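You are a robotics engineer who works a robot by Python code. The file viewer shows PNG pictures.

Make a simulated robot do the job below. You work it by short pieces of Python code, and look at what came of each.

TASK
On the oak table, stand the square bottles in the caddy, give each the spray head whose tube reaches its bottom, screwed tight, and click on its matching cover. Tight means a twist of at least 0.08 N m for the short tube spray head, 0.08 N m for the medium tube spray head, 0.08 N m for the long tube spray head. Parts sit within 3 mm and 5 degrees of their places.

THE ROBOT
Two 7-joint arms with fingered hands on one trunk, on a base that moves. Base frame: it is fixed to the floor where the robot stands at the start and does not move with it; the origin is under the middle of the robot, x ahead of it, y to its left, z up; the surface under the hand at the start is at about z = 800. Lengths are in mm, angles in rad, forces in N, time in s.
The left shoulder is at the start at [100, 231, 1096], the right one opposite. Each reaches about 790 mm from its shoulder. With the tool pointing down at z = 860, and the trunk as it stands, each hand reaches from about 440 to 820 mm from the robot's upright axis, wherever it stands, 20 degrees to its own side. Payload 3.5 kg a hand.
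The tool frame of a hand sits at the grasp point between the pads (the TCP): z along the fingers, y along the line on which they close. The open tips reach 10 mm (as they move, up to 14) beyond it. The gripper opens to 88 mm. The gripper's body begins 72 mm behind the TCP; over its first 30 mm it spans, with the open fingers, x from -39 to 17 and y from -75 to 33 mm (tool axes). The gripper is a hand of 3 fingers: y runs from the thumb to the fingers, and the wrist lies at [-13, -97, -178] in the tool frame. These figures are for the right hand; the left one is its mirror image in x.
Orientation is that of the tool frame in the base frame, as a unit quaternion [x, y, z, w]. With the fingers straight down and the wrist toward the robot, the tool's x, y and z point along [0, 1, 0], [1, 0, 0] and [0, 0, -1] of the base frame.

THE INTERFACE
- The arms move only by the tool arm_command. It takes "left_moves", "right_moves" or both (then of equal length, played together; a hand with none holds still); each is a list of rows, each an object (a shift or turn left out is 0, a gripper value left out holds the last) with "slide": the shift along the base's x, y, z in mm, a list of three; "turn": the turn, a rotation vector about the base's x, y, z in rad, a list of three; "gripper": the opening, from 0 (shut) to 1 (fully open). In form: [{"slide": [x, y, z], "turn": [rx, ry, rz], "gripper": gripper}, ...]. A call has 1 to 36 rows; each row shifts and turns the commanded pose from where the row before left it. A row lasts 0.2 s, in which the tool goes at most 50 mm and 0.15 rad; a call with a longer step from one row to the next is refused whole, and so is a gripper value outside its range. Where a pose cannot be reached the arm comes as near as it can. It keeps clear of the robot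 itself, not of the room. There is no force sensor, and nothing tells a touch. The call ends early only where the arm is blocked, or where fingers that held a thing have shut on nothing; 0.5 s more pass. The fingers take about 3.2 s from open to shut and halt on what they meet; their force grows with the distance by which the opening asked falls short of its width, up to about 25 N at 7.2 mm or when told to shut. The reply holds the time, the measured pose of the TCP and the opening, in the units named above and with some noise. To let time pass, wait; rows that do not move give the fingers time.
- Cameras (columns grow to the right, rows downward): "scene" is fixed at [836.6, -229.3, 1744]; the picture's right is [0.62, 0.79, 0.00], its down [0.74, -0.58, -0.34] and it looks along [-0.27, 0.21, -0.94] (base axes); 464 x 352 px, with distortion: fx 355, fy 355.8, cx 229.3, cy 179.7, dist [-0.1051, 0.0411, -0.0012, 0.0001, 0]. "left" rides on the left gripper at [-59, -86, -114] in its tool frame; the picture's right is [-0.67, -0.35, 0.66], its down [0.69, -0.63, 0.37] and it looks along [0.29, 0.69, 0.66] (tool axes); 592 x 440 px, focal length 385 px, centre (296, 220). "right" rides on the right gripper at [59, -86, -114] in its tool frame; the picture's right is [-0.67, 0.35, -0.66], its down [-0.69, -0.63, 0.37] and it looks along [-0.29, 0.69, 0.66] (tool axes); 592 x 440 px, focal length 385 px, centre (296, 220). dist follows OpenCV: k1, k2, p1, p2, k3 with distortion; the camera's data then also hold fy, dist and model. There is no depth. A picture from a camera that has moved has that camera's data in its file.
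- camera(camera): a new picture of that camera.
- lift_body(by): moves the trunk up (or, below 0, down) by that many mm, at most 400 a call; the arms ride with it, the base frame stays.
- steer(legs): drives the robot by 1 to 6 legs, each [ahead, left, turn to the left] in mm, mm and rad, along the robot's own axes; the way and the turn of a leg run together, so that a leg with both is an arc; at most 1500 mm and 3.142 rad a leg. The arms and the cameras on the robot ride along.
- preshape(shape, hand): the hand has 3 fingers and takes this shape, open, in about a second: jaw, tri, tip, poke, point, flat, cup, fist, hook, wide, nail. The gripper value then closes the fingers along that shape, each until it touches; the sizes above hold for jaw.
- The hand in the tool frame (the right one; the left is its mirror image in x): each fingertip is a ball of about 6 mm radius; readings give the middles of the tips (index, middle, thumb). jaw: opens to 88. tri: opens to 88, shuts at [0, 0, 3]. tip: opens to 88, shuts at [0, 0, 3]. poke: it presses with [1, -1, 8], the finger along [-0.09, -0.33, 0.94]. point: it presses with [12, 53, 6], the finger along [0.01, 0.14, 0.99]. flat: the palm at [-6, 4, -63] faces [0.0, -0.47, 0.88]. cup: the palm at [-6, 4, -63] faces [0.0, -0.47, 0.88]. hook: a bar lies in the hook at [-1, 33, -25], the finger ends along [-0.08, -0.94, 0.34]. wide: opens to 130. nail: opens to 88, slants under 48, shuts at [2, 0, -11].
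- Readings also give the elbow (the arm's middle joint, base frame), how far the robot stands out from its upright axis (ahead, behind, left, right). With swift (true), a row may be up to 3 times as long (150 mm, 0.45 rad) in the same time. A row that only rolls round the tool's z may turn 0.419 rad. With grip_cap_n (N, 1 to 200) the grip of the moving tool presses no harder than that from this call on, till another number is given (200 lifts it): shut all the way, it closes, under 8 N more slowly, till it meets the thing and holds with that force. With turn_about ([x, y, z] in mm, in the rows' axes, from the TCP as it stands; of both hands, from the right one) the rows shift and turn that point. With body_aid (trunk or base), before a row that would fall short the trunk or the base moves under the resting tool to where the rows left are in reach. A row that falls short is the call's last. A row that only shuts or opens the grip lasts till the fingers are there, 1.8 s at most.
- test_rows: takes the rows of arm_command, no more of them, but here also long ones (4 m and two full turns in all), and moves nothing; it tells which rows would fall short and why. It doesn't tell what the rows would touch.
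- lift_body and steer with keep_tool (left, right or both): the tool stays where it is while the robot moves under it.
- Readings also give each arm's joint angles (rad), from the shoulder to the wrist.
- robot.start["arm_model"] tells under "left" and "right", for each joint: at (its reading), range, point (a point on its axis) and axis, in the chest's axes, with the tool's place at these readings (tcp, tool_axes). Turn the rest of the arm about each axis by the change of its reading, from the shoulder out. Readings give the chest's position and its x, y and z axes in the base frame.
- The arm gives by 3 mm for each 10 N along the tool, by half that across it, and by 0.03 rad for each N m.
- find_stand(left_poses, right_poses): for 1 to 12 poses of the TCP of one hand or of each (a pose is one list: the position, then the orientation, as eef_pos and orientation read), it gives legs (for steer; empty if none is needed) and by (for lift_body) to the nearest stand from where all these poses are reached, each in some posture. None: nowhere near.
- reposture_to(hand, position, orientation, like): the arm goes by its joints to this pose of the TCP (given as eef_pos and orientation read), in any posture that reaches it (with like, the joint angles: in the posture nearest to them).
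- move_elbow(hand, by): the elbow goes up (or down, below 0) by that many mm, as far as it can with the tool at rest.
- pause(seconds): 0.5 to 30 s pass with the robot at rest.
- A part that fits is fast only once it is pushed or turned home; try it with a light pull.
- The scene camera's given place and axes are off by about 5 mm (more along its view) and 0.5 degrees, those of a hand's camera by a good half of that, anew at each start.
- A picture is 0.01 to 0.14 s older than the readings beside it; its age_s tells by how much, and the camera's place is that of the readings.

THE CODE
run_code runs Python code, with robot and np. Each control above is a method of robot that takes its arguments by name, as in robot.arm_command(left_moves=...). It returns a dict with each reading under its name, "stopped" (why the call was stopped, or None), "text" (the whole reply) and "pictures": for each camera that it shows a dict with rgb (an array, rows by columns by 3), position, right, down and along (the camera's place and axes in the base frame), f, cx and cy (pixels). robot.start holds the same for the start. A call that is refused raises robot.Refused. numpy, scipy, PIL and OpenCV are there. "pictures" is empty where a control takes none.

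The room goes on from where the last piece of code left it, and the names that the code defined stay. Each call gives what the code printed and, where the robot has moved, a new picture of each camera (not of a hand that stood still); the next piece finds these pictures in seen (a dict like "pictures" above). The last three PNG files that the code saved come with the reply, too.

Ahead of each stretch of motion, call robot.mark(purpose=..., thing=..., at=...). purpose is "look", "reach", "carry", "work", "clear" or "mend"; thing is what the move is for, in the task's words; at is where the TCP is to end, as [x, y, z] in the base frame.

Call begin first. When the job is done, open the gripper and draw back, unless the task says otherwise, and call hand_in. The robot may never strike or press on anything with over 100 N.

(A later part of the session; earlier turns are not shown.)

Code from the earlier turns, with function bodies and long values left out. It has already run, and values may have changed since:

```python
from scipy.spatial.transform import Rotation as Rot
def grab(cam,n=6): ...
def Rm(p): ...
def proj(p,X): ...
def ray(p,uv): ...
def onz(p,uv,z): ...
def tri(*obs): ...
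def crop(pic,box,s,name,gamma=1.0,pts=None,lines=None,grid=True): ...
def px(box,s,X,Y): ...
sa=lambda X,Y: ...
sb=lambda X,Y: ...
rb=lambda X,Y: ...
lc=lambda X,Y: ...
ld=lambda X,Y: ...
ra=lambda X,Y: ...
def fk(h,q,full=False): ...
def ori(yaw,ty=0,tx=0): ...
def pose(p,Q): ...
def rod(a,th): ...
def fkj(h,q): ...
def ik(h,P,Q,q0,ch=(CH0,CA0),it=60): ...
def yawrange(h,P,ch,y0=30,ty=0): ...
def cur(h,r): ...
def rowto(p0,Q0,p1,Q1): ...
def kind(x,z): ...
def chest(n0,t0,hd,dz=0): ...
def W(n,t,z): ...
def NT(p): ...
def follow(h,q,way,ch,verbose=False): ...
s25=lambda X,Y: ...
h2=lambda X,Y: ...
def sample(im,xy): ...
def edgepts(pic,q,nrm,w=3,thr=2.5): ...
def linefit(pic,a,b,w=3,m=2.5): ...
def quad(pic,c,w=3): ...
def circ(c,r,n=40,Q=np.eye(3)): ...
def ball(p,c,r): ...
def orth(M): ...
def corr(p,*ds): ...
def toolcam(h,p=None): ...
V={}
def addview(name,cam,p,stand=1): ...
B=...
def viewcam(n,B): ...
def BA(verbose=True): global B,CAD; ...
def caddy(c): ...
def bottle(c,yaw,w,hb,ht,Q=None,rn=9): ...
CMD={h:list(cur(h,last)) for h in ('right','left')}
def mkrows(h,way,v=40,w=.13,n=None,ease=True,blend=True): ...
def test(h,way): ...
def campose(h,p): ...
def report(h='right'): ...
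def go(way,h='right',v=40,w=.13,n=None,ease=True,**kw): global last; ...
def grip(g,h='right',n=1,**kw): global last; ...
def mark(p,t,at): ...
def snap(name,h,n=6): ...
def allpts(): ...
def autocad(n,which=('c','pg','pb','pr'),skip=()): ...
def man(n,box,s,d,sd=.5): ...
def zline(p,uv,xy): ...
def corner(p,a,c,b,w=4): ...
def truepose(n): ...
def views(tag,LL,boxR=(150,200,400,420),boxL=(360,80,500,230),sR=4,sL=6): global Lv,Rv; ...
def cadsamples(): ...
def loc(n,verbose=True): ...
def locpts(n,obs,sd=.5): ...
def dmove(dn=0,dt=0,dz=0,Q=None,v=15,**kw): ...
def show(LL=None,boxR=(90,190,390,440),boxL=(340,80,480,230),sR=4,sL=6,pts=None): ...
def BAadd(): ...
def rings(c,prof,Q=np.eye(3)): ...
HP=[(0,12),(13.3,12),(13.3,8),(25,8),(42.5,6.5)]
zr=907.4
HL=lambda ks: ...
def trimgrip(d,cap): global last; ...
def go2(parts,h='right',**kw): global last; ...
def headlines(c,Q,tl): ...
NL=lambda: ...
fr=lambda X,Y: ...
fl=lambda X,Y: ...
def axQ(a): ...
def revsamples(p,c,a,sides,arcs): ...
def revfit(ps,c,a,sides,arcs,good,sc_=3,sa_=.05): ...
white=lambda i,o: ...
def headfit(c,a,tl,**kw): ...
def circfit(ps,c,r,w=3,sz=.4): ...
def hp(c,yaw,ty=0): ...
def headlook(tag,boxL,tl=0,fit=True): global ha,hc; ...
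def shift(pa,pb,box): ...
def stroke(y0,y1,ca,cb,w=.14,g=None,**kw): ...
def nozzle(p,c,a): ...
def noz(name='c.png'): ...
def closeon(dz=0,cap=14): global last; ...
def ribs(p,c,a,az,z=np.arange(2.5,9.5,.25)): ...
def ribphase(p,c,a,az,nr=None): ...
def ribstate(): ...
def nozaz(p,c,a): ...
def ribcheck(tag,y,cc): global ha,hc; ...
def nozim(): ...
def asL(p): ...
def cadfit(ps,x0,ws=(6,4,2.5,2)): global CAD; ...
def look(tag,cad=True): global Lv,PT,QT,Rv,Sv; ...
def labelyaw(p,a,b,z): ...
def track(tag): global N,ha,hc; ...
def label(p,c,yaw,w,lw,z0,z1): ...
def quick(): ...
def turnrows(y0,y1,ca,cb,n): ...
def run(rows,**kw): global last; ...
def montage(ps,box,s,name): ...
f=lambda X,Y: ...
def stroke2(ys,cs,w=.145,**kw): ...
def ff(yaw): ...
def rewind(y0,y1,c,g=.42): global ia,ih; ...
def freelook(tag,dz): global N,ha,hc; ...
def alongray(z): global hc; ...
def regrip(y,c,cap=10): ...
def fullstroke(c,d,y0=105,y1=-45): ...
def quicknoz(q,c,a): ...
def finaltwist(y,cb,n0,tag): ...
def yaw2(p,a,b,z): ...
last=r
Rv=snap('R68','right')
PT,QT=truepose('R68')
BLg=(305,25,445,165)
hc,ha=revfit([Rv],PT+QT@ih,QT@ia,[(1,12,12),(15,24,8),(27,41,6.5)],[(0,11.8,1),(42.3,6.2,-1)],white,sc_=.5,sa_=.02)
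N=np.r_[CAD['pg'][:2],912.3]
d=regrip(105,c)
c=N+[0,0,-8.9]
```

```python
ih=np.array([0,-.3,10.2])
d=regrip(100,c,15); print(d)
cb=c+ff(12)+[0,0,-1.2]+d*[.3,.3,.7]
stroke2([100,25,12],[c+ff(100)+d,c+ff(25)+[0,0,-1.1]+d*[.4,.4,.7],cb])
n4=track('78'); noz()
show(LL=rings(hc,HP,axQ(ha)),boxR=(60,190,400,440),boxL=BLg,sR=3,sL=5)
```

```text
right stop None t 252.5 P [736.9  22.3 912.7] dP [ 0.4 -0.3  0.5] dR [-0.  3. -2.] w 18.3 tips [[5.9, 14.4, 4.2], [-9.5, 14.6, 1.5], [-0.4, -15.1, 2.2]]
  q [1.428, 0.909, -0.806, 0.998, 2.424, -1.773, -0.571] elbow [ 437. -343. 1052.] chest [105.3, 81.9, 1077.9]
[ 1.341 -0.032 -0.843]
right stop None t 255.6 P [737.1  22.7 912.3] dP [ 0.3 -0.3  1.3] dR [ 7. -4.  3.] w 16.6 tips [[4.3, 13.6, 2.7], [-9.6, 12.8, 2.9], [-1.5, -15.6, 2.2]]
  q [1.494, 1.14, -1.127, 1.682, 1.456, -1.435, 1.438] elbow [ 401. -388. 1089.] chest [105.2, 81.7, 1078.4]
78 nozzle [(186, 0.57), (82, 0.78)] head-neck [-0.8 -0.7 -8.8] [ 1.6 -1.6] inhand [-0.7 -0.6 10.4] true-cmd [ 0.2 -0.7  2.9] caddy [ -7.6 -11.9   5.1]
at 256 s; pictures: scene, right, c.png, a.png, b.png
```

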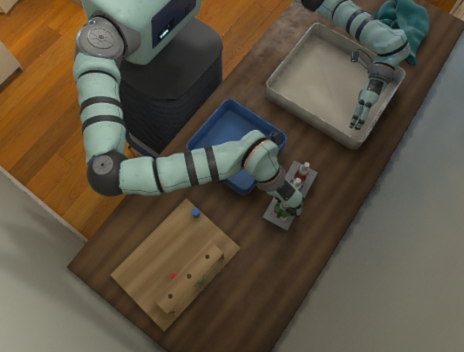

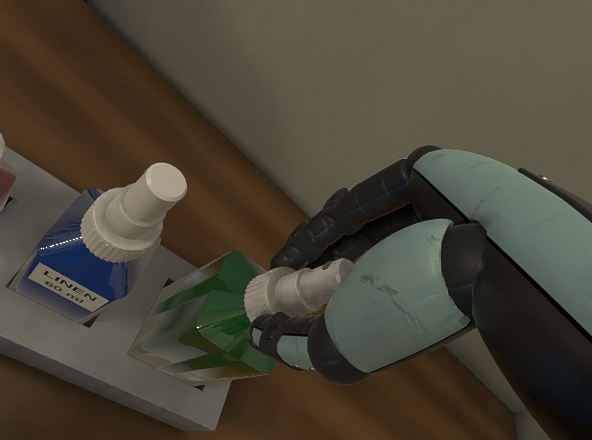

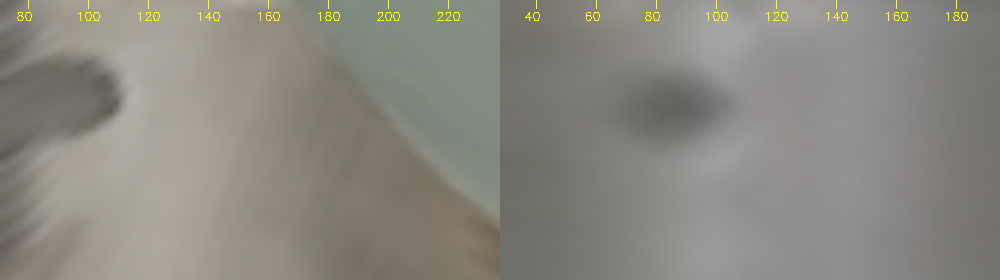

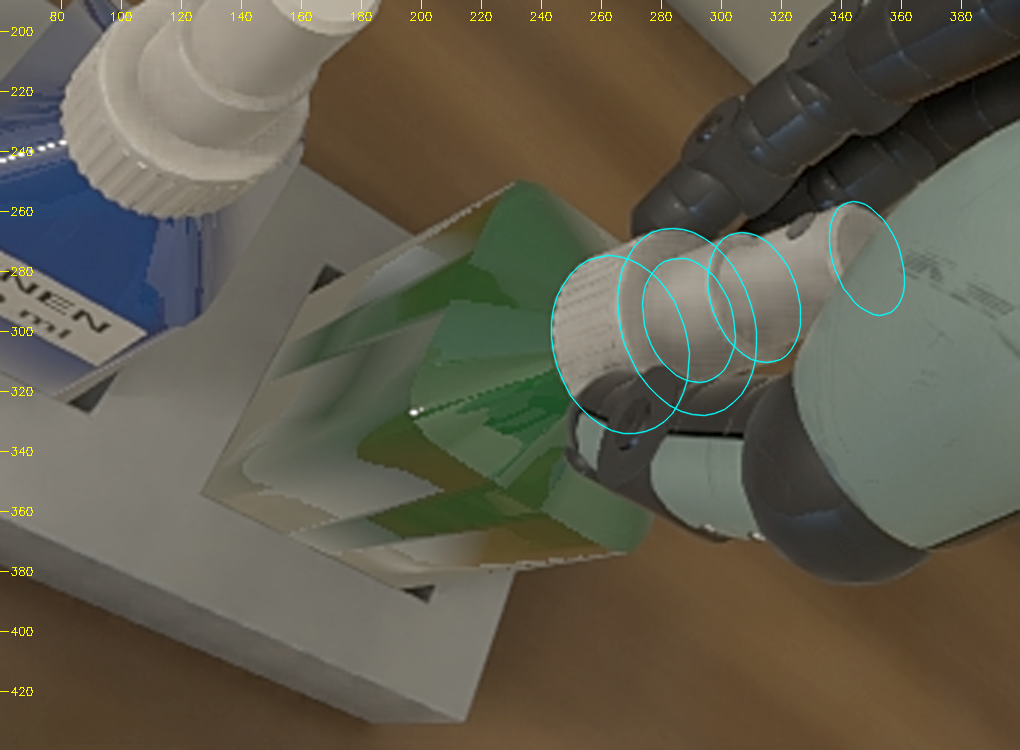

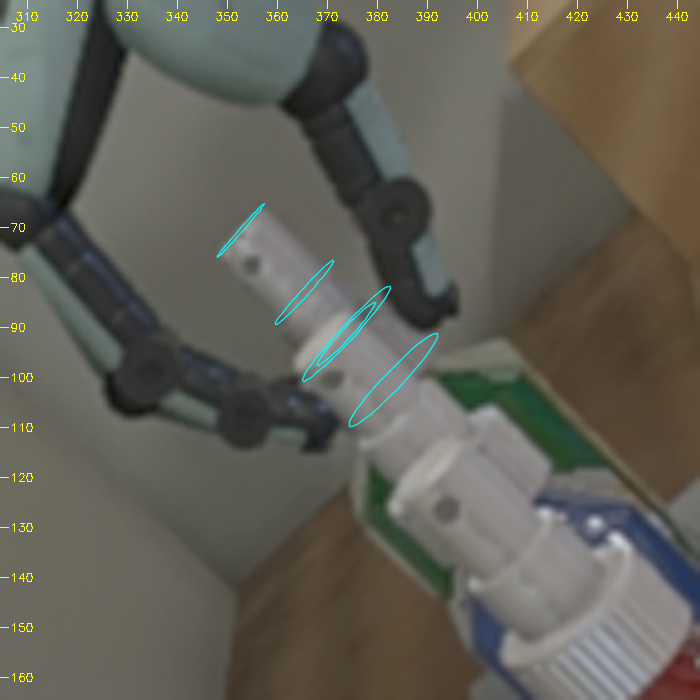

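```python
q0=quick()
run(turnrows(12,-10,cb,cb,3)); q1=quick()
run(turnrows(-10,-26,cb,cb,3)); q2=quick()
n5=track('79')
print([quicknoz(q,hc,ha) for q in (q0,q1,q2)])
montage([q['left'] for q in (q0,q1,q2)],(325,45,425,145),4,'a.png'); montage([q['right'] for q in (q0,q1,q2)],(220,220,380,380),3,'b.png'); noz()
```

```text
right stop None t 256.7 P [737.7  24.  911.7] dP [0.9 1.1 0.7] dR [ 1. -1.  2.] w 16.9 tips [[5.4, 12.6, 3.7], [-9.6, 13.0, 3.3], [-2.3, -15.1, 1.3]]
  q [1.581, 1.058, -1.218, 1.651, 1.503, -1.738, 1.963] elbow [ 418. -365. 1098.] chest [105.2, 82.0, 1078.3]
right stop None t 257.8 P [738.8  23.1 914. ] dP [2.  0.3 3. ] dR [-0. -1. -3.] w 16.9 tips [[4.4, 10.2, 2.0], [-9.2, 13.9, 2.9], [5.0, -11.9, 1.8]]
  q [1.653, 0.981, -1.293, 1.569, 1.625, -1.948, 2.313] elbow [ 439. -337. 1107.] chest [105.2, 82.1, 1078.4]
79 nozzle [(151, 0.49), (154, 0.85)] head-neck [-1.2 -0.  -6.6] [4.9 1.2] inhand [-1.7 -1.7  8.4] true-cmd [2.  0.1 3. ] caddy [ -7.3 -12.    5.2]
[(94, 0.75), (63, 0.81), (156, 0.86)]
at 258 s; pictures: scene, right, a.png, b.png, c.png
```

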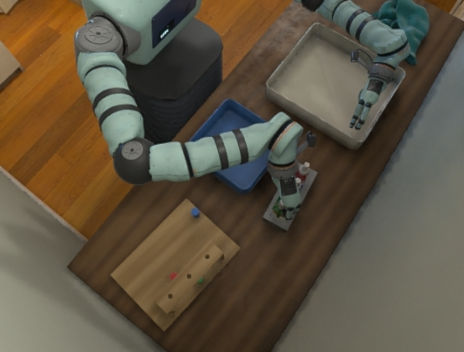

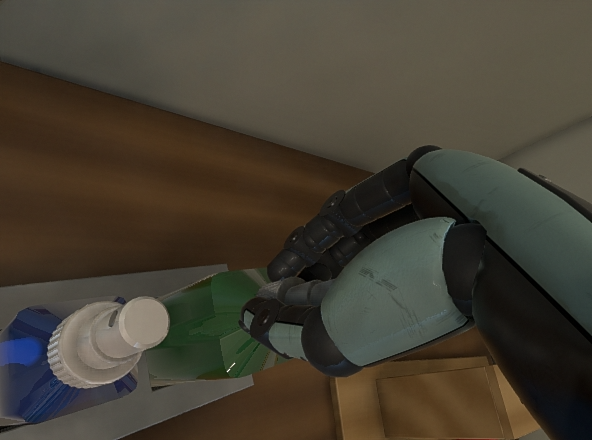

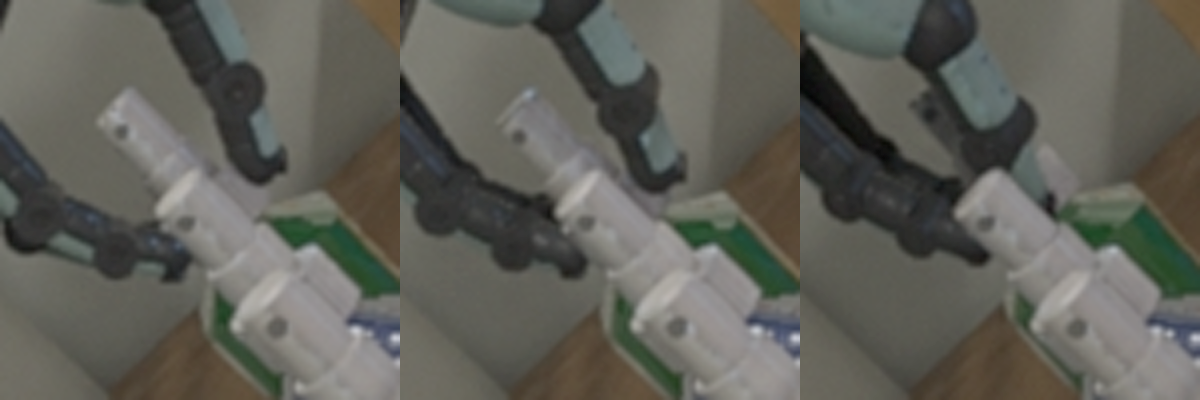

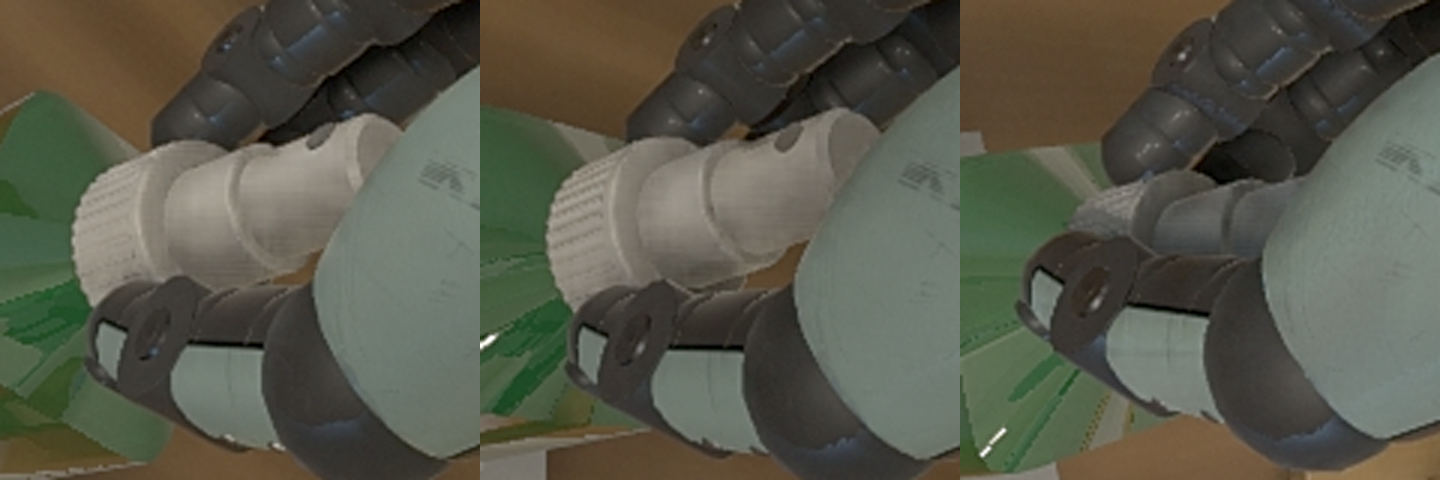

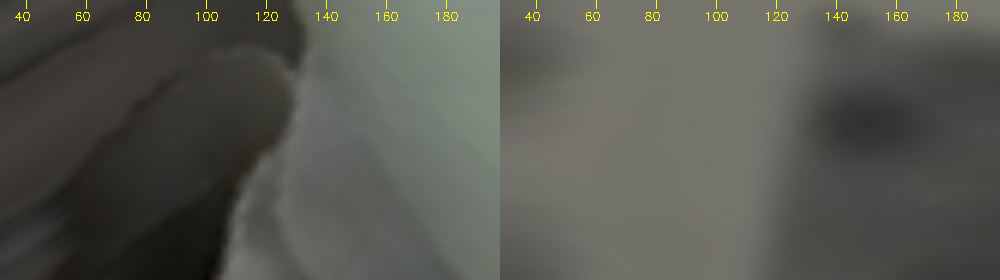

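```python
mark('mend','long tube spray head',CMD['right'][0])
grip(.46)
ih=np.array([0,-.3,10.2])
n6=track('80'); noz()
CL=[np.array([CAD[a+'_'+k] for k in ['fr','nr','nl','fl','fr']]) for a in ['c','pr','pb','pg']]
show(LL=rings(hc,HP,axQ(ha))+CL,boxR=(0,190,400,440),boxL=(305,25,505,225),sR=3,sL=4)
```

```text
right stop None t 259.4 P [738.8  23.2 914.1] dP [2.  0.4 3.1] dR [-0. -1. -3.] w 40.1 tips [[5.6, 26.1, 4.2], [-8.5, 25.2, 2.6], [1.6, -26.7, 2.7]]
  q [1.655, 0.981, -1.293, 1.569, 1.625, -1.948, 2.313] elbow [ 439. -337. 1107.] chest [105.1, 82.0, 1078.4]
80 nozzle [(80, 0.91), (72, 0.88)] head-neck [-0.3  1.4 -8.5] [-0.2 -0.4] inhand [ 0.2 -1.7 10.4] true-cmd [ 2.  -0.1  3.2] caddy [ -7.4 -11.9   5.1]
at 259 s; pictures: scene, right, c.png, a.png, b.png
```

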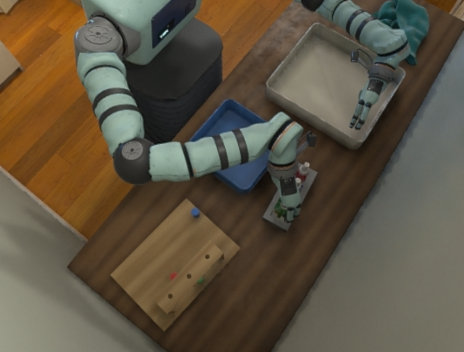

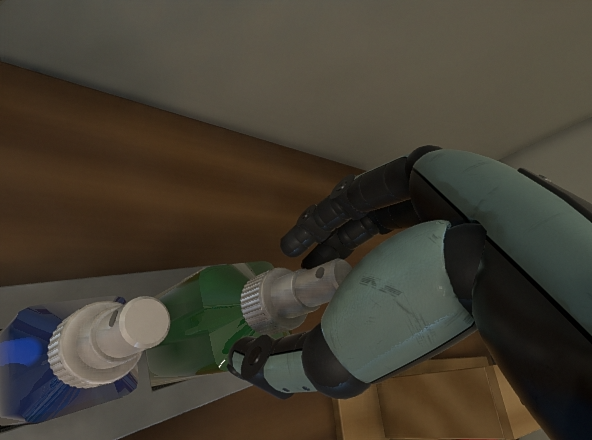

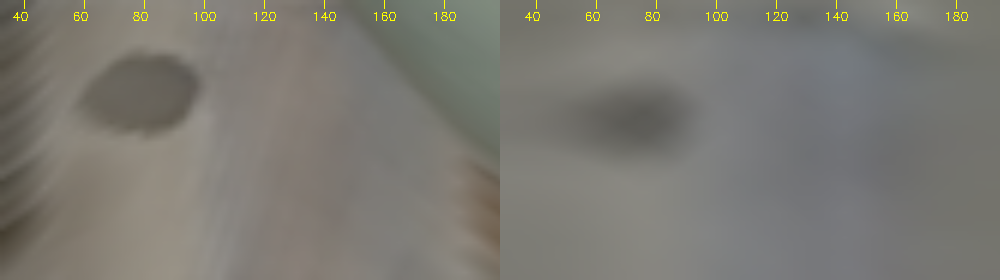

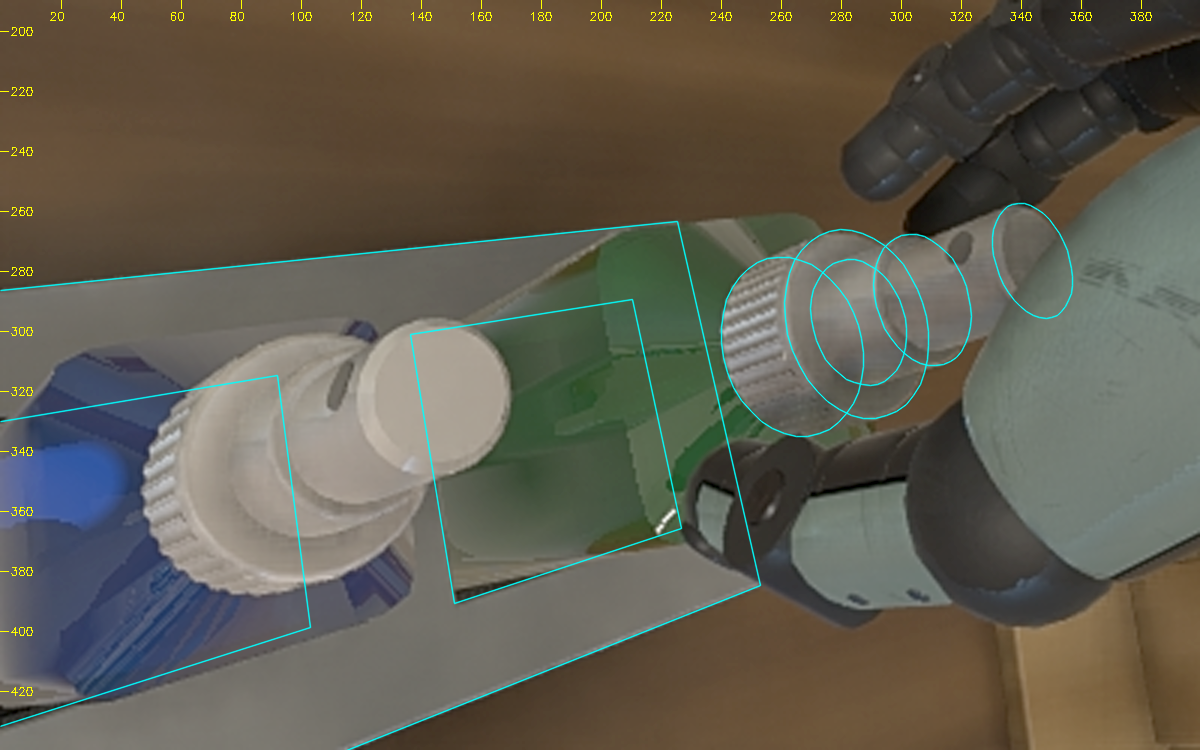

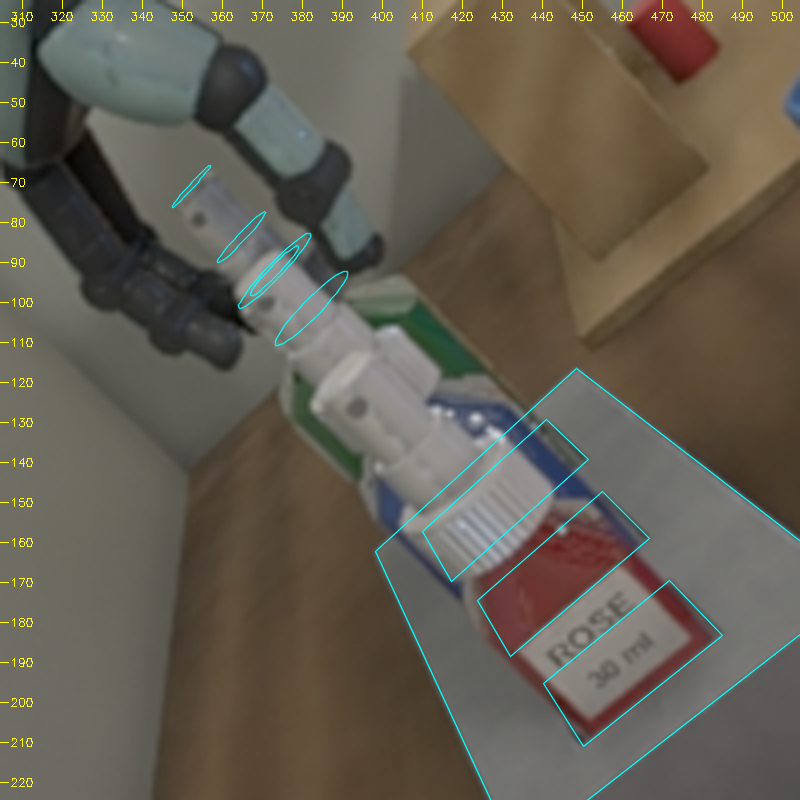

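```python
l=linefit(Rv,(226,263),(262,260.7),2); print(l,yaw2(Rv,l[0],l[1],884))
alongray(N[2]-9.6)
inh=QT.T@(hc-PT); d=QT@(inh-[0.5,-.3,10.2])*.9; print(d)
ih=np.array([0.5,-.3,10.2]); P0=CMD['right'][0]+d; cb=P0+ori(-26)@ih
mark('work','long tube spray head',P0)
run(turnrows(-26,-20,cb,cb,1)+[{'gripper':.15}],grip_cap_n=15)
q0=quick()
assert 15<last['right_gripper_width']<24
run(turnrows(-20,-40,cb,cb,3)); q1=quick()
run(turnrows(-40,-29,cb,cb,2)+[{'gripper':.46}]); q2=quick()
track('81'); noz()
montage([q['left'] for q in (q0,q1,q2)],(325,45,425,145),4,'a.png'); montage([q['right'] for q in (q0,q1,q2)],(140,220,380,440),2,'b.png')
```

```text
(array([226.059, 263.916]), array([261.991, 260.562])) -0.49835739178010385
  at set height: head-neck [ 0.2  0.6 -9.6] inhand [-0.3 -1.  11.5]
[-0.879 -0.384 -1.163]
right stop None t 260.8 P [736.6  24.5 911.3] dP [0.6 2.1 1.4] dR [-2. -0.  1.] w 16.3 tips [[4.3, 15.2, 4.6], [-8.7, 13.7, 3.0], [-0.2, -14.9, 1.6]]
  q [1.625, 1.012, -1.262, 1.611, 1.573, -1.876, 2.187] elbow [ 435. -347. 1102.] chest [105.2, 82.0, 1078.4]
right stop None t 261.9 P [735.9  22.1 912.9] dP [ 0.1 -0.3  3. ] dR [-1.  1. -4.] w 18.1 tips [[5.6, 14.0, 3.2], [-9.4, 14.6, 3.1], [-2.2, -14.7, 2.1]]
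  q [1.717, 0.913, -1.372, 1.478, 1.777, -2.103, 2.604] elbow [ 449. -316. 1115.] chest [105.0, 81.4, 1079.4]
right stop None t 263.7 P [736.7  22.2 911.4] dP [ 0.8 -0.2  1.5] dR [-3. -1. -1.] w 40.1 tips [[5.3, 26.4, 3.6], [-9.2, 26.4, 3.3], [-1.3, -27.1, 2.1]]
  q [1.663, 0.969, -1.309, 1.564, 1.653, -1.99, 2.384] elbow [ 440. -336. 1109.] chest [105.0, 81.0, 1079.4]
81 nozzle [(78, 0.91), (72, 0.85)] head-neck [-0.4  0.8 -8.8] [ 0.3 -1.2] inhand [1.2 0.2 9. ] true-cmd [ 0.6 -0.2  2.6] caddy [ -7.3 -11.9   5.1]
at 264 s; pictures: scene, c.png, a.png, b.png
```

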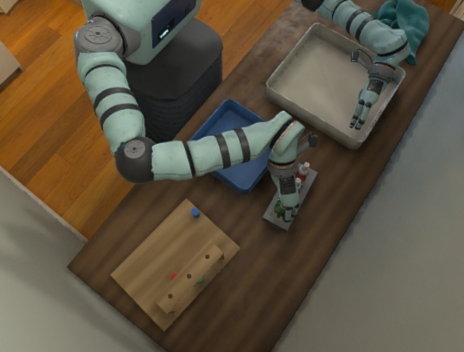

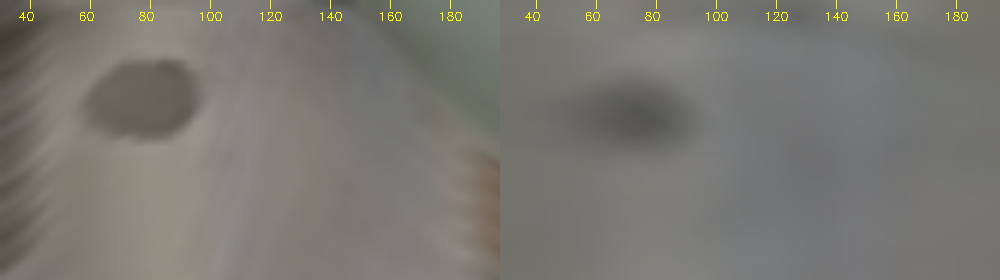

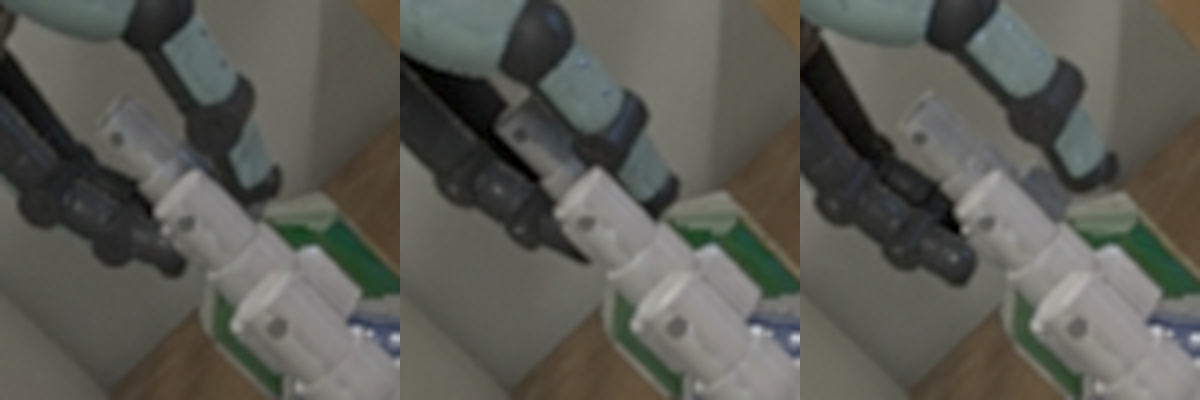

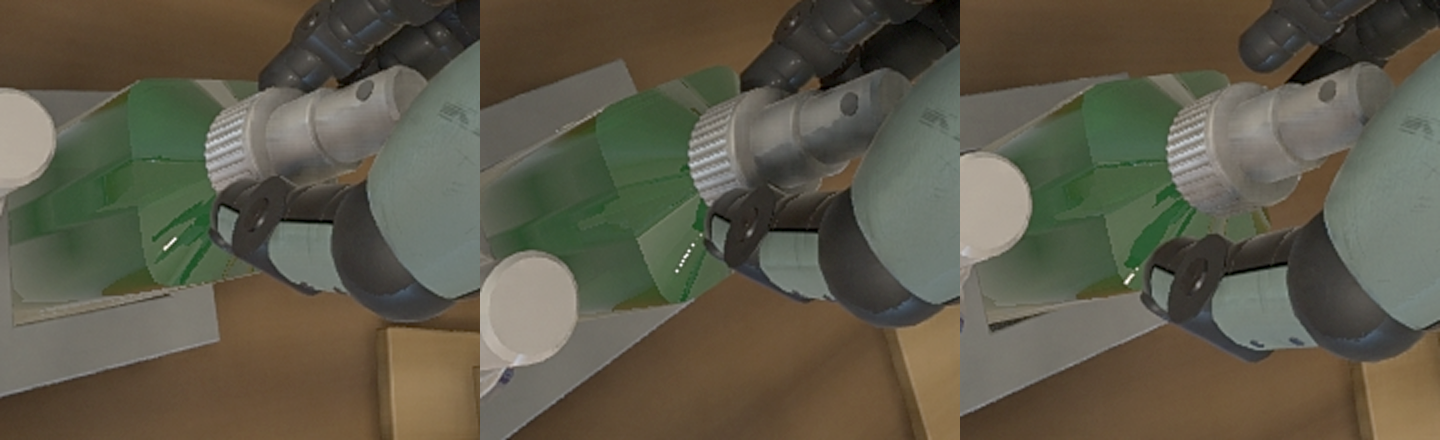

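```python
crop(Rv,(190,240,290,290),10,'c.png',.7)
def col(k):
    def f(a,b):
        sa=a[:,k]/(a.sum(1)+1); sb=b[:,k]/(b.sum(1)+1); return sa>sb+.04
    return f
Rv68=locpts('R68',{'hole1':(113.3,46),'hole2':(189,176.3),'rack_nr':(271,410.3),'redcov':(88.3,315.6)})
ps=[viewcam(k,B) for k in ('R66','R67','R68')]
CP=[(0,10),(32.5,10)]
LL=rings([*B['redcov'][:2],807.3],CP)+rings([*B['greencov'][:2],807.3],CP)
crop(ps[1],(30,180,170,360),6,'a.png',.7,lines=LL); crop(ps[0],(10,220,130,380),6,'b.png',.7,lines=LL)
P,Q=CMD['right']
for nm,yaw,ty in [('redcov',-81,18),('redcov',-70,20),('redcov',-60,25),('redcov',99,-28)]:
    G=np.r_[B[nm][:2],832]; Qc=ori(yaw,ty)
    print(nm,yaw,ty,test('right',[(P+[0,0,55],Q),(G-Qc[:,2]*130,Qc),(G,Qc),(G-Qc[:,2]*130,Qc),(np.r_[CAD['pr'][:2],980],ori(20,ty)),(np.r_[CAD['pr'][:2],900],ori(20,ty))]))
```

```text
locpts R68 [-0.6 -0.2  1.1 -1.   0.3  1.1] [-0.7 -0.1  0.5  0.6 -0.  -0.4  0.2 -0.2]
redcov -81 18 every row is in reach
redcov -70 20 every row is in reach
redcov -60 25 every row is in reach
redcov 99 -28 every row is in reach
at 264 s; pictures: scene, c.png, a.png, b.png
```

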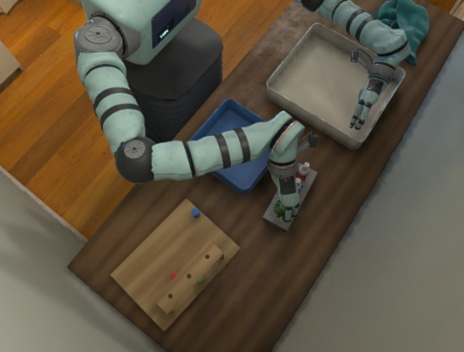

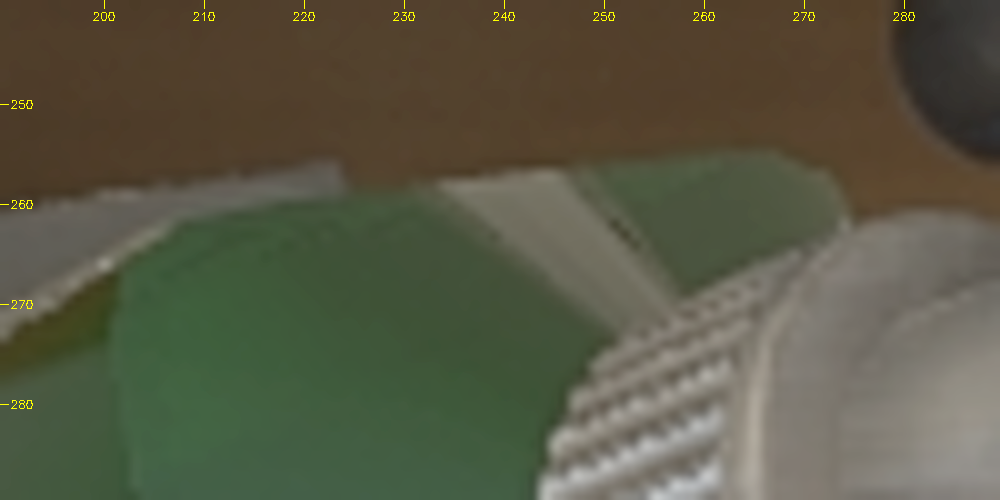

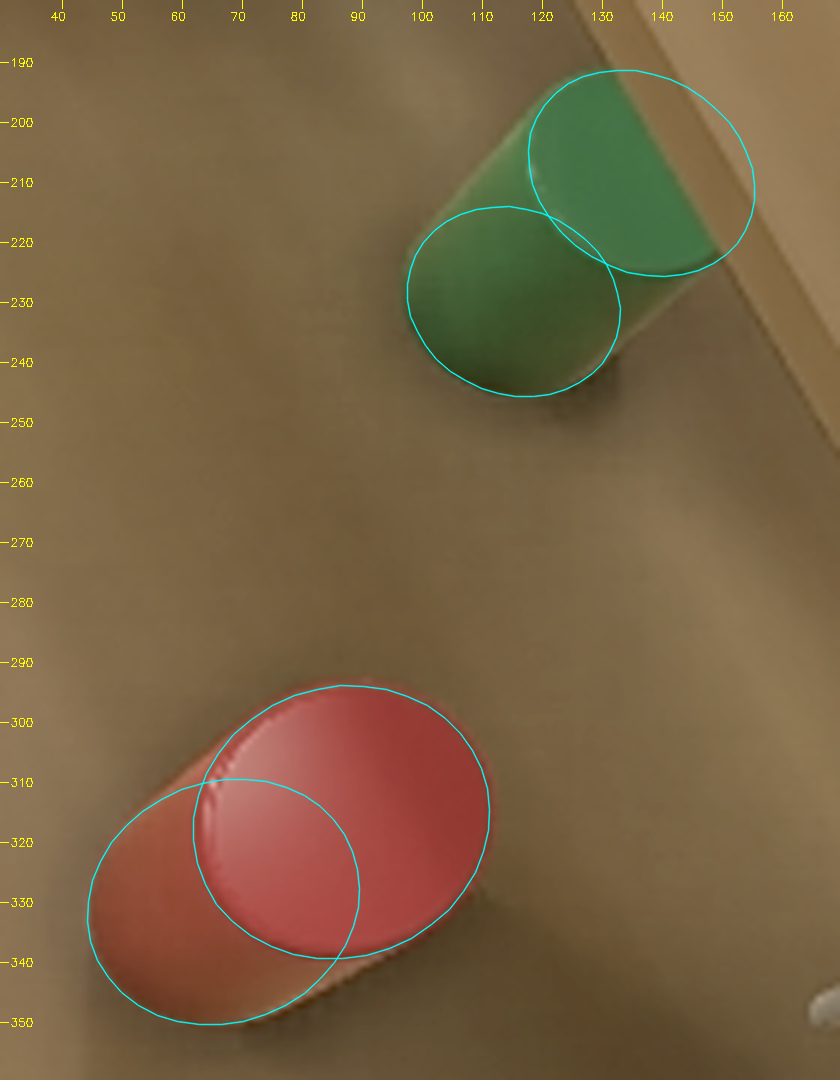

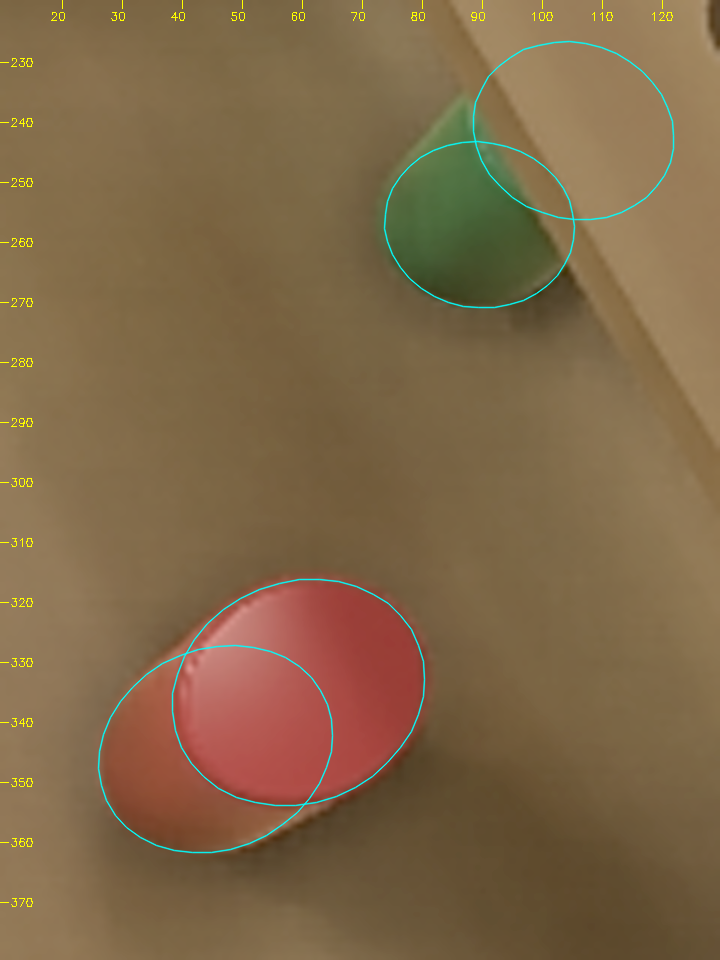

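```python
print('green bottle yaw',yaw2(Rv,(226,258.9),(264,254.6),884))
ru=(B['rack_fl']-B['rack_nl']); ru[2]=0; ru/=np.linalg.norm(ru); rv_=np.cross([0,0,1],ru)
def RK(X): X=np.atleast_2d(X)-np.r_[B['rack_nl'][:2],0]; return np.c_[X@ru,X@rv_,X[:,2]]
print(RK([B[k] for k in ['rack_nl','rack_nr','rack_fl','rack_fr','redcov','greencov','bluecov']]))
def boxpts(lo,hi,n=12):
    g=np.stack(np.meshgrid(*[np.linspace(a,b,n) for a,b in zip(lo,hi)]),-1).reshape(-1,3); return g
HAND=np.r_[boxpts([-16,-35,-20],[13,35,9]),boxpts([-24,-60,-109],[20,50,-20],20),boxpts([-39,-75,-102],[17,33,-72]),boxpts([39,-106,-134],[79,-66,-94],6),boxpts([-58,-142,-223],[32,-52,-133],6)]
def dbox(X,lo,hi): return np.linalg.norm(np.maximum(0,np.maximum(np.array(lo)-X,X-np.array(hi))),axis=1).min()
def clear(P,Q):
    X=RK(HAND@Q.T+P); return np.round([dbox(X,[0,-184,901],[44,0,907.5]),dbox(X,[0,-7,807],[44,0,901]),dbox(X,[0,-184,807],[44,-177,901]),X[:,2].min()-807],1)
for nm,z,opts in [('redcov',834,[(-81,12),(-81,16),(-81,20),(-70,20),(-70,24),(-60,25),(-60,30)]),('greencov',830,[(-81,40),(-81,45),(-81,50),(-75,50),(-70,50),(-81,60)])]:
    for yaw,ty in opts: print(nm,yaw,ty,clear(np.r_[B[nm][:2],z],ori(yaw,ty)))
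print([j['range'] for j in robot.start['arm_model']['right']['joints']] if 'joints' in robot.start['arm_model']['right'] else robot.start['arm_model']['right'].keys())
```

```text
green bottle yaw -1.7793985092905302
[[   0.       0.     907.512]
 [  -1.689 -183.092  907.521]
 [  43.616   -0.     907.518]
 [  41.943 -183.739  907.521]
 [ -14.481 -118.961  840.108]
 [  33.256  -81.39   840.106]
 [ -91.029   33.675  840.092]]
redcov -81 12 [ 7.7 33.6  7.9 14.9]
redcov -81 16 [12.1 34.7  8.  13.9]
redcov -81 20 [16.1 36.4  8.5 13.1]
redcov -70 20 [ 7.9 43.   9.7 13.1]
redcov -70 24 [12.1 47.1  9.7 12.3]
redcov -60 25 [ 5.  55.7  9.4 12.1]
redcov -60 30 [10.3 60.5  9.4 11.2]
greencov -81 40 [ 0.   0.  45.6  5.8]
greencov -81 45 [ 6.7  5.1 45.6  5.3]
greencov -81 50 [12.7 10.4 45.6  5. ]
greencov -75 50 [ 9.8 14.9 41.9  5. ]
greencov -70 50 [ 6.9 15.9 37.9  5. ]
greencov -81 60 [24.7 14.1 45.7  4.6]
dict_keys(['at', 'range', 'point', 'axis', 'slides', 'tcp', 'tool_axes'])
at 264 s; pictures: none, as the robot has not moved
```

```python
Qc=ori(-73,22); cpt=np.array([-.7,-.3,3.])
G=np.r_[B['redcov'][:2],830.5]-Qc@cpt
P,Q=CMD['right']
pre=G-Qc[:,2]*32-ru*3
way=[(P+[0,0,56],Q,.46),(P+[-15,-35,72],ori(-33,3),.46),(G-ru*72+rv_*25+[0,0,135],ori(-70,20),.46),(G-Qc[:,2]*95-ru*18,Qc,.46),(pre,Qc,.46)]
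print(test('right',way+[(G,Qc)]))
def pathclear(way):
    P,Q=CMD['right']; out=[]
    for r in mkrows('right',way,8,.03):
        P=P+r.get('slide',0); Q=Rot.from_rotvec(r.get('turn',[0,0,0])).as_matrix()@Q; out.append(clear(P,Q))
    return np.min(out,0)
pc=pathclear(way); print(pc); assert pc.min()>8
mark('reach','red cover',G)
go(way)
Rv=snap('R82','right')
RL=[np.array([B[k] for k in ['rack_fl','rack_nl','rack_nr','rack_fr','rack_fl']])]
print({k:proj(Rv,[B[k]])[0].round(1) for k in ['rack_nr','rack_fr','redcov','hole2','board_nr']})
crop(Rv,(0,100,400,440),3,'a.png',.7,lines=LL+RL)
```

```text
every row is in reach
[15.8 59.3 14.6 41.9]
right stop None t 267.3 P [ 684.2 -299.5  862.1] dP [-0.6 -3.2 -1.1] dR [-1.  3.  2.] w 40.1 tips [[5.3, 26.4, 3.6], [-9.2, 26.4, 3.3], [-1.3, -27.1, 2.1]]
  q [1.326, 1.775, -1.442, 1.967, 1.309, -1.485, 2.896] elbow [ 245. -477. 1147.] chest [103.8, 80.4, 1079.4]
{'rack_nr': array([329.4, 103.8]), 'rack_fr': array([246.1,  46.1]), 'redcov': array([226.6, 302.3]), 'hole2': array([118.1, 178.5]), 'board_nr': array([469.7, 322.1])}
at 267 s; pictures: scene, right, a.png
```

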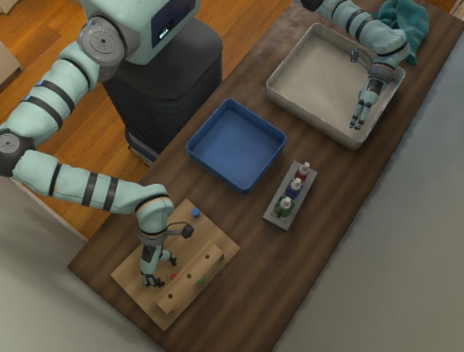

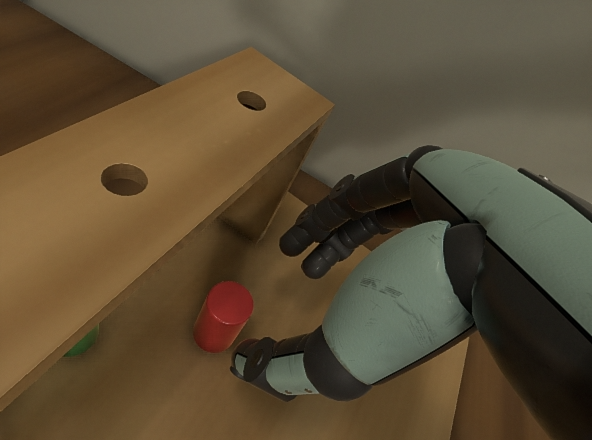

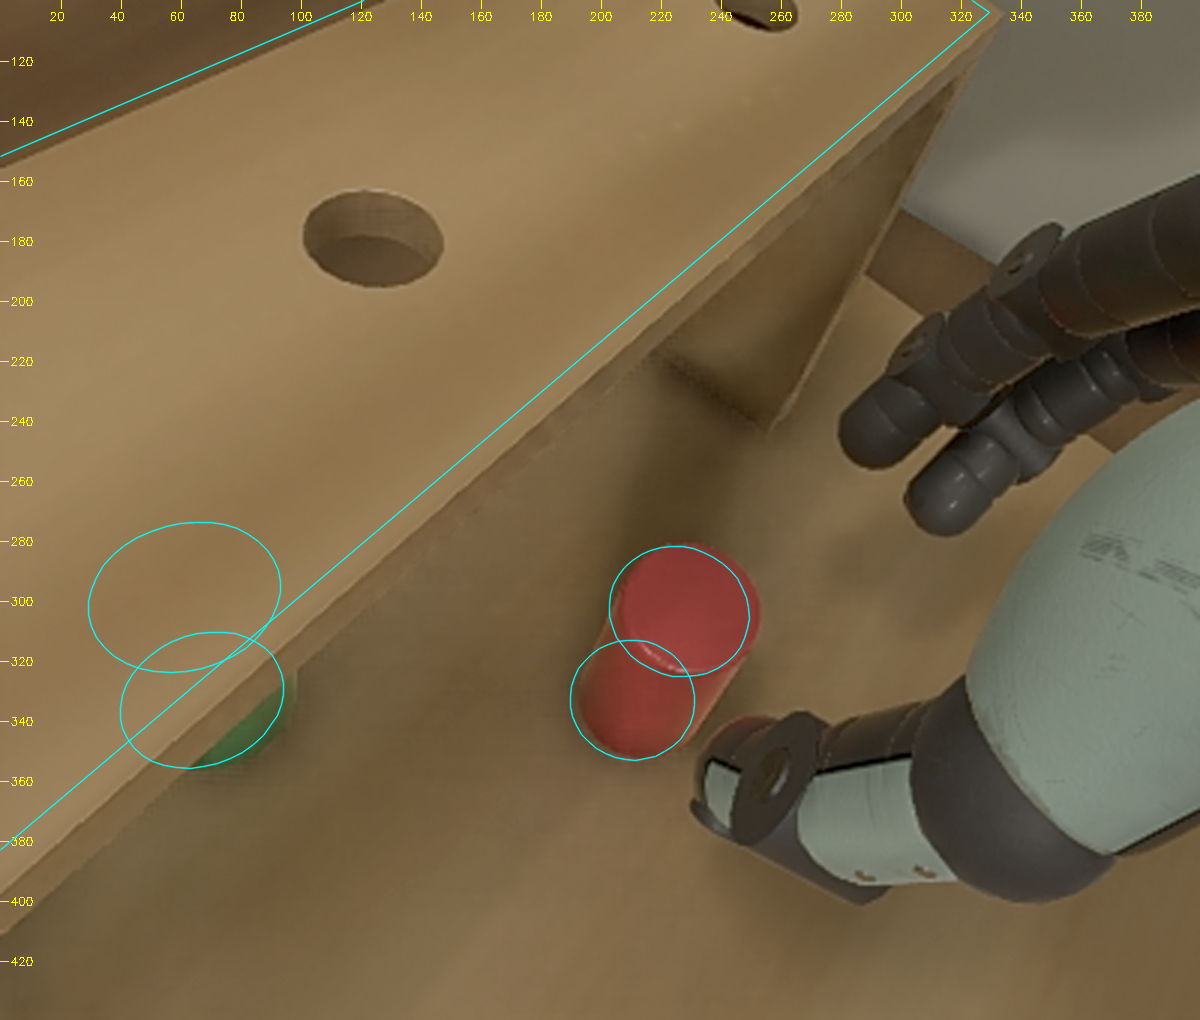

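```python
print(robot.start['arm_model']['right']['range'])
B['hole3']=np.r_[B['h3'][:2],zr]
Rv=locpts('R82',{'hole2':(124.2,178.5),'hole3':(251.3,100.2),'rack_nr':(334.5,104.3),'rack_fr':(250.3,46.3),'redcov':(229.6,302)})
PT,QT=truepose('R82'); e=PT-CMD['right'][0]; print(e)
CH=32.5; CR=10.1
def covfit(ps,c,a,k,**kw): return revfit(ps,c,a,[(1,31,CR)],[(0,CR,1),(CH,CR-.3,-1)],col(k),**kw)
cc,ca=covfit([Rv,viewcam('R67',B)],np.r_[B['redcov'][:2],807.3],np.array([0,0,1.]),0,sc_=1,sa_=.005)
crop(Rv,(170,260,280,370),8,'a.png',.7,lines=rings(cc,[(0,CR),(CH,CR)]))
G2=np.r_[cc[:2],830.5]-Qc@cpt-e*.8
print(G2,clear(G2+e,Qc),test('right',[(G2,Qc)]))
```

```text
[[-1.15192, 2.96706], [-0.40143, 2.56563], [-2.56563, 2.56563], [0.03491, 2.51327], [-2.86234, 2.86234], [-2.86234, 2.86234], [-3.00197, 3.00197]]
locpts R82 [-1.6 -0.1  0.2 -0.1  0.8  1.9] [ 0.1 -0.1 -0.4  0.3 -0.8 -0.4  0.  -0.3  0.8  0.4]
[-0.462 -2.192 -1.395]
revfit [79, 78] med 0.16 c [ 699.78 -291.72  808.12] tilt deg [ 0.06 -0.12]
[ 699.787 -290.395  834.66 ] [13.2 42.5  8.8 11.9] every row is in reach
at 267 s; pictures: scene, a.png
```

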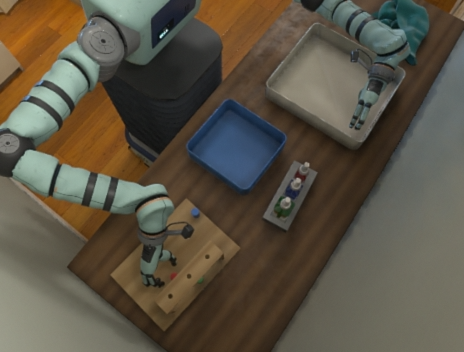

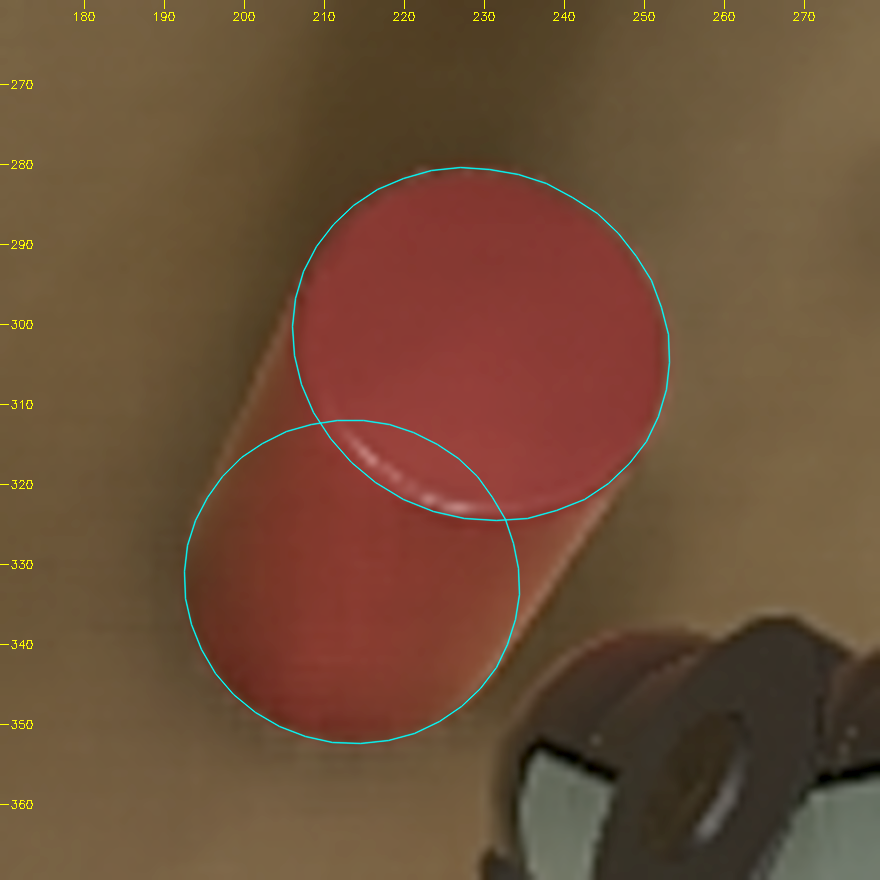

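```python
go([(G2,Qc)],v=18)
Rv=snap('R83','right'); PT,QT=truepose('R83')
c2,a2=covfit([Rv],cc,ca,0,sc_=1.5,sa_=.005)
def axisinhand(c,a,z=3):
    ci=QT.T@(c-PT); ai=QT.T@a; s=(z-ci[2])/ai[2]; return (ci+ai*s).round(1),round(s,1),np.degrees(np.arcsin(ai[:2])).round(1)
print(axisinhand(c2,a2))
d=c2-Rv['position']; c3=Rv['position']+d*(cc[2]-Rv['position'][2])/d[2]; print(axisinhand(c3,a2))
crop(Rv,(180,200,380,400),4,'a.png',.7,lines=rings(c2,[(0,CR),(CH,CR)]))
```

```text
right stop None t 268.4 P [ 698.6 -292.2  834.3] dP [-1.2 -1.8 -0.4] dR [-1.  3.  2.] w 40.1 tips [[5.3, 26.4, 3.6], [-9.2, 26.4, 3.3], [-1.3, -27.1, 2.1]]
  q [1.363, 1.688, -1.536, 1.892, 1.257, -1.445, 2.927] elbow [ 267. -472. 1135.] chest [104.3, 80.6, 1079.0]
revfit [49] med 0.19 c [ 697.97 -292.74  808.9 ] tilt deg [ 0.11 -0.02]
(array([-1.1, -0.1,  3. ]), np.float64(21.8), array([21.9, -0. ]))
(array([-1.1,  0.4,  3. ]), np.float64(22.5), array([21.9, -0. ]))
at 268 s; pictures: scene, right, a.png
```

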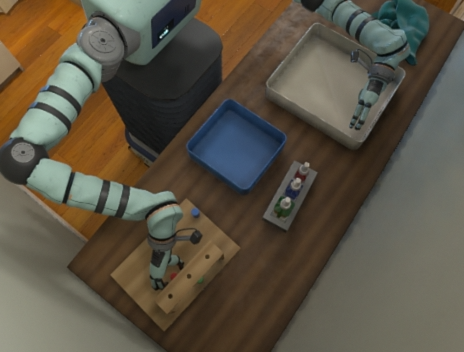

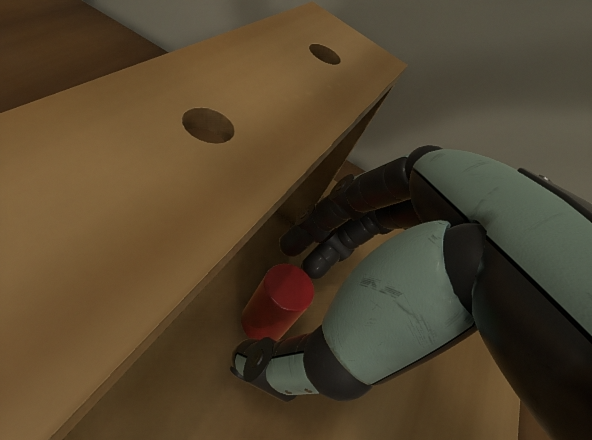

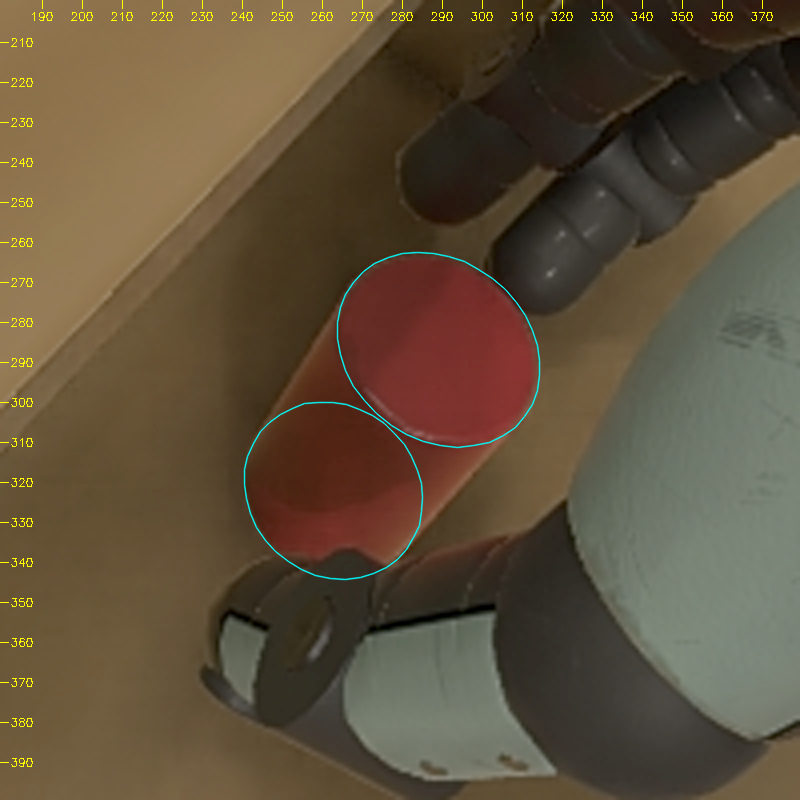

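```python
grip(.14,grip_cap_n=8)
Rv=snap('R84','right'); PT,QT=truepose('R84')
c2,a2=covfit([Rv],c3,ca,0,sc_=1.5,sa_=.05)
print(axisinhand(c2,a2))
crop(Rv,(180,200,380,400),4,'a.png',.7,lines=rings(c2,[(0,CR),(CH,CR)],axQ(a2)))
```

```text
right stop None t 269.7 P [ 698.5 -292.3  834.5] dP [-1.3 -1.9 -0.2] dR [-1.  3.  2.] w 17.3 tips [[5.5, 12.3, 3.5], [-9.7, 13.2, 2.2], [-0.2, -14.0, 1.8]]
  q [1.363, 1.688, -1.536, 1.892, 1.257, -1.445, 2.927] elbow [ 267. -472. 1135.] chest [104.2, 80.5, 1079.0]
revfit [31] med 0.17 c [ 697.57 -292.21  808.59] tilt deg [-2.5  -3.42]
(array([-2.5,  0.2,  3. ]), np.float64(21.7), array([18.4,  2.5]))
at 270 s; pictures: scene, right, a.png
```

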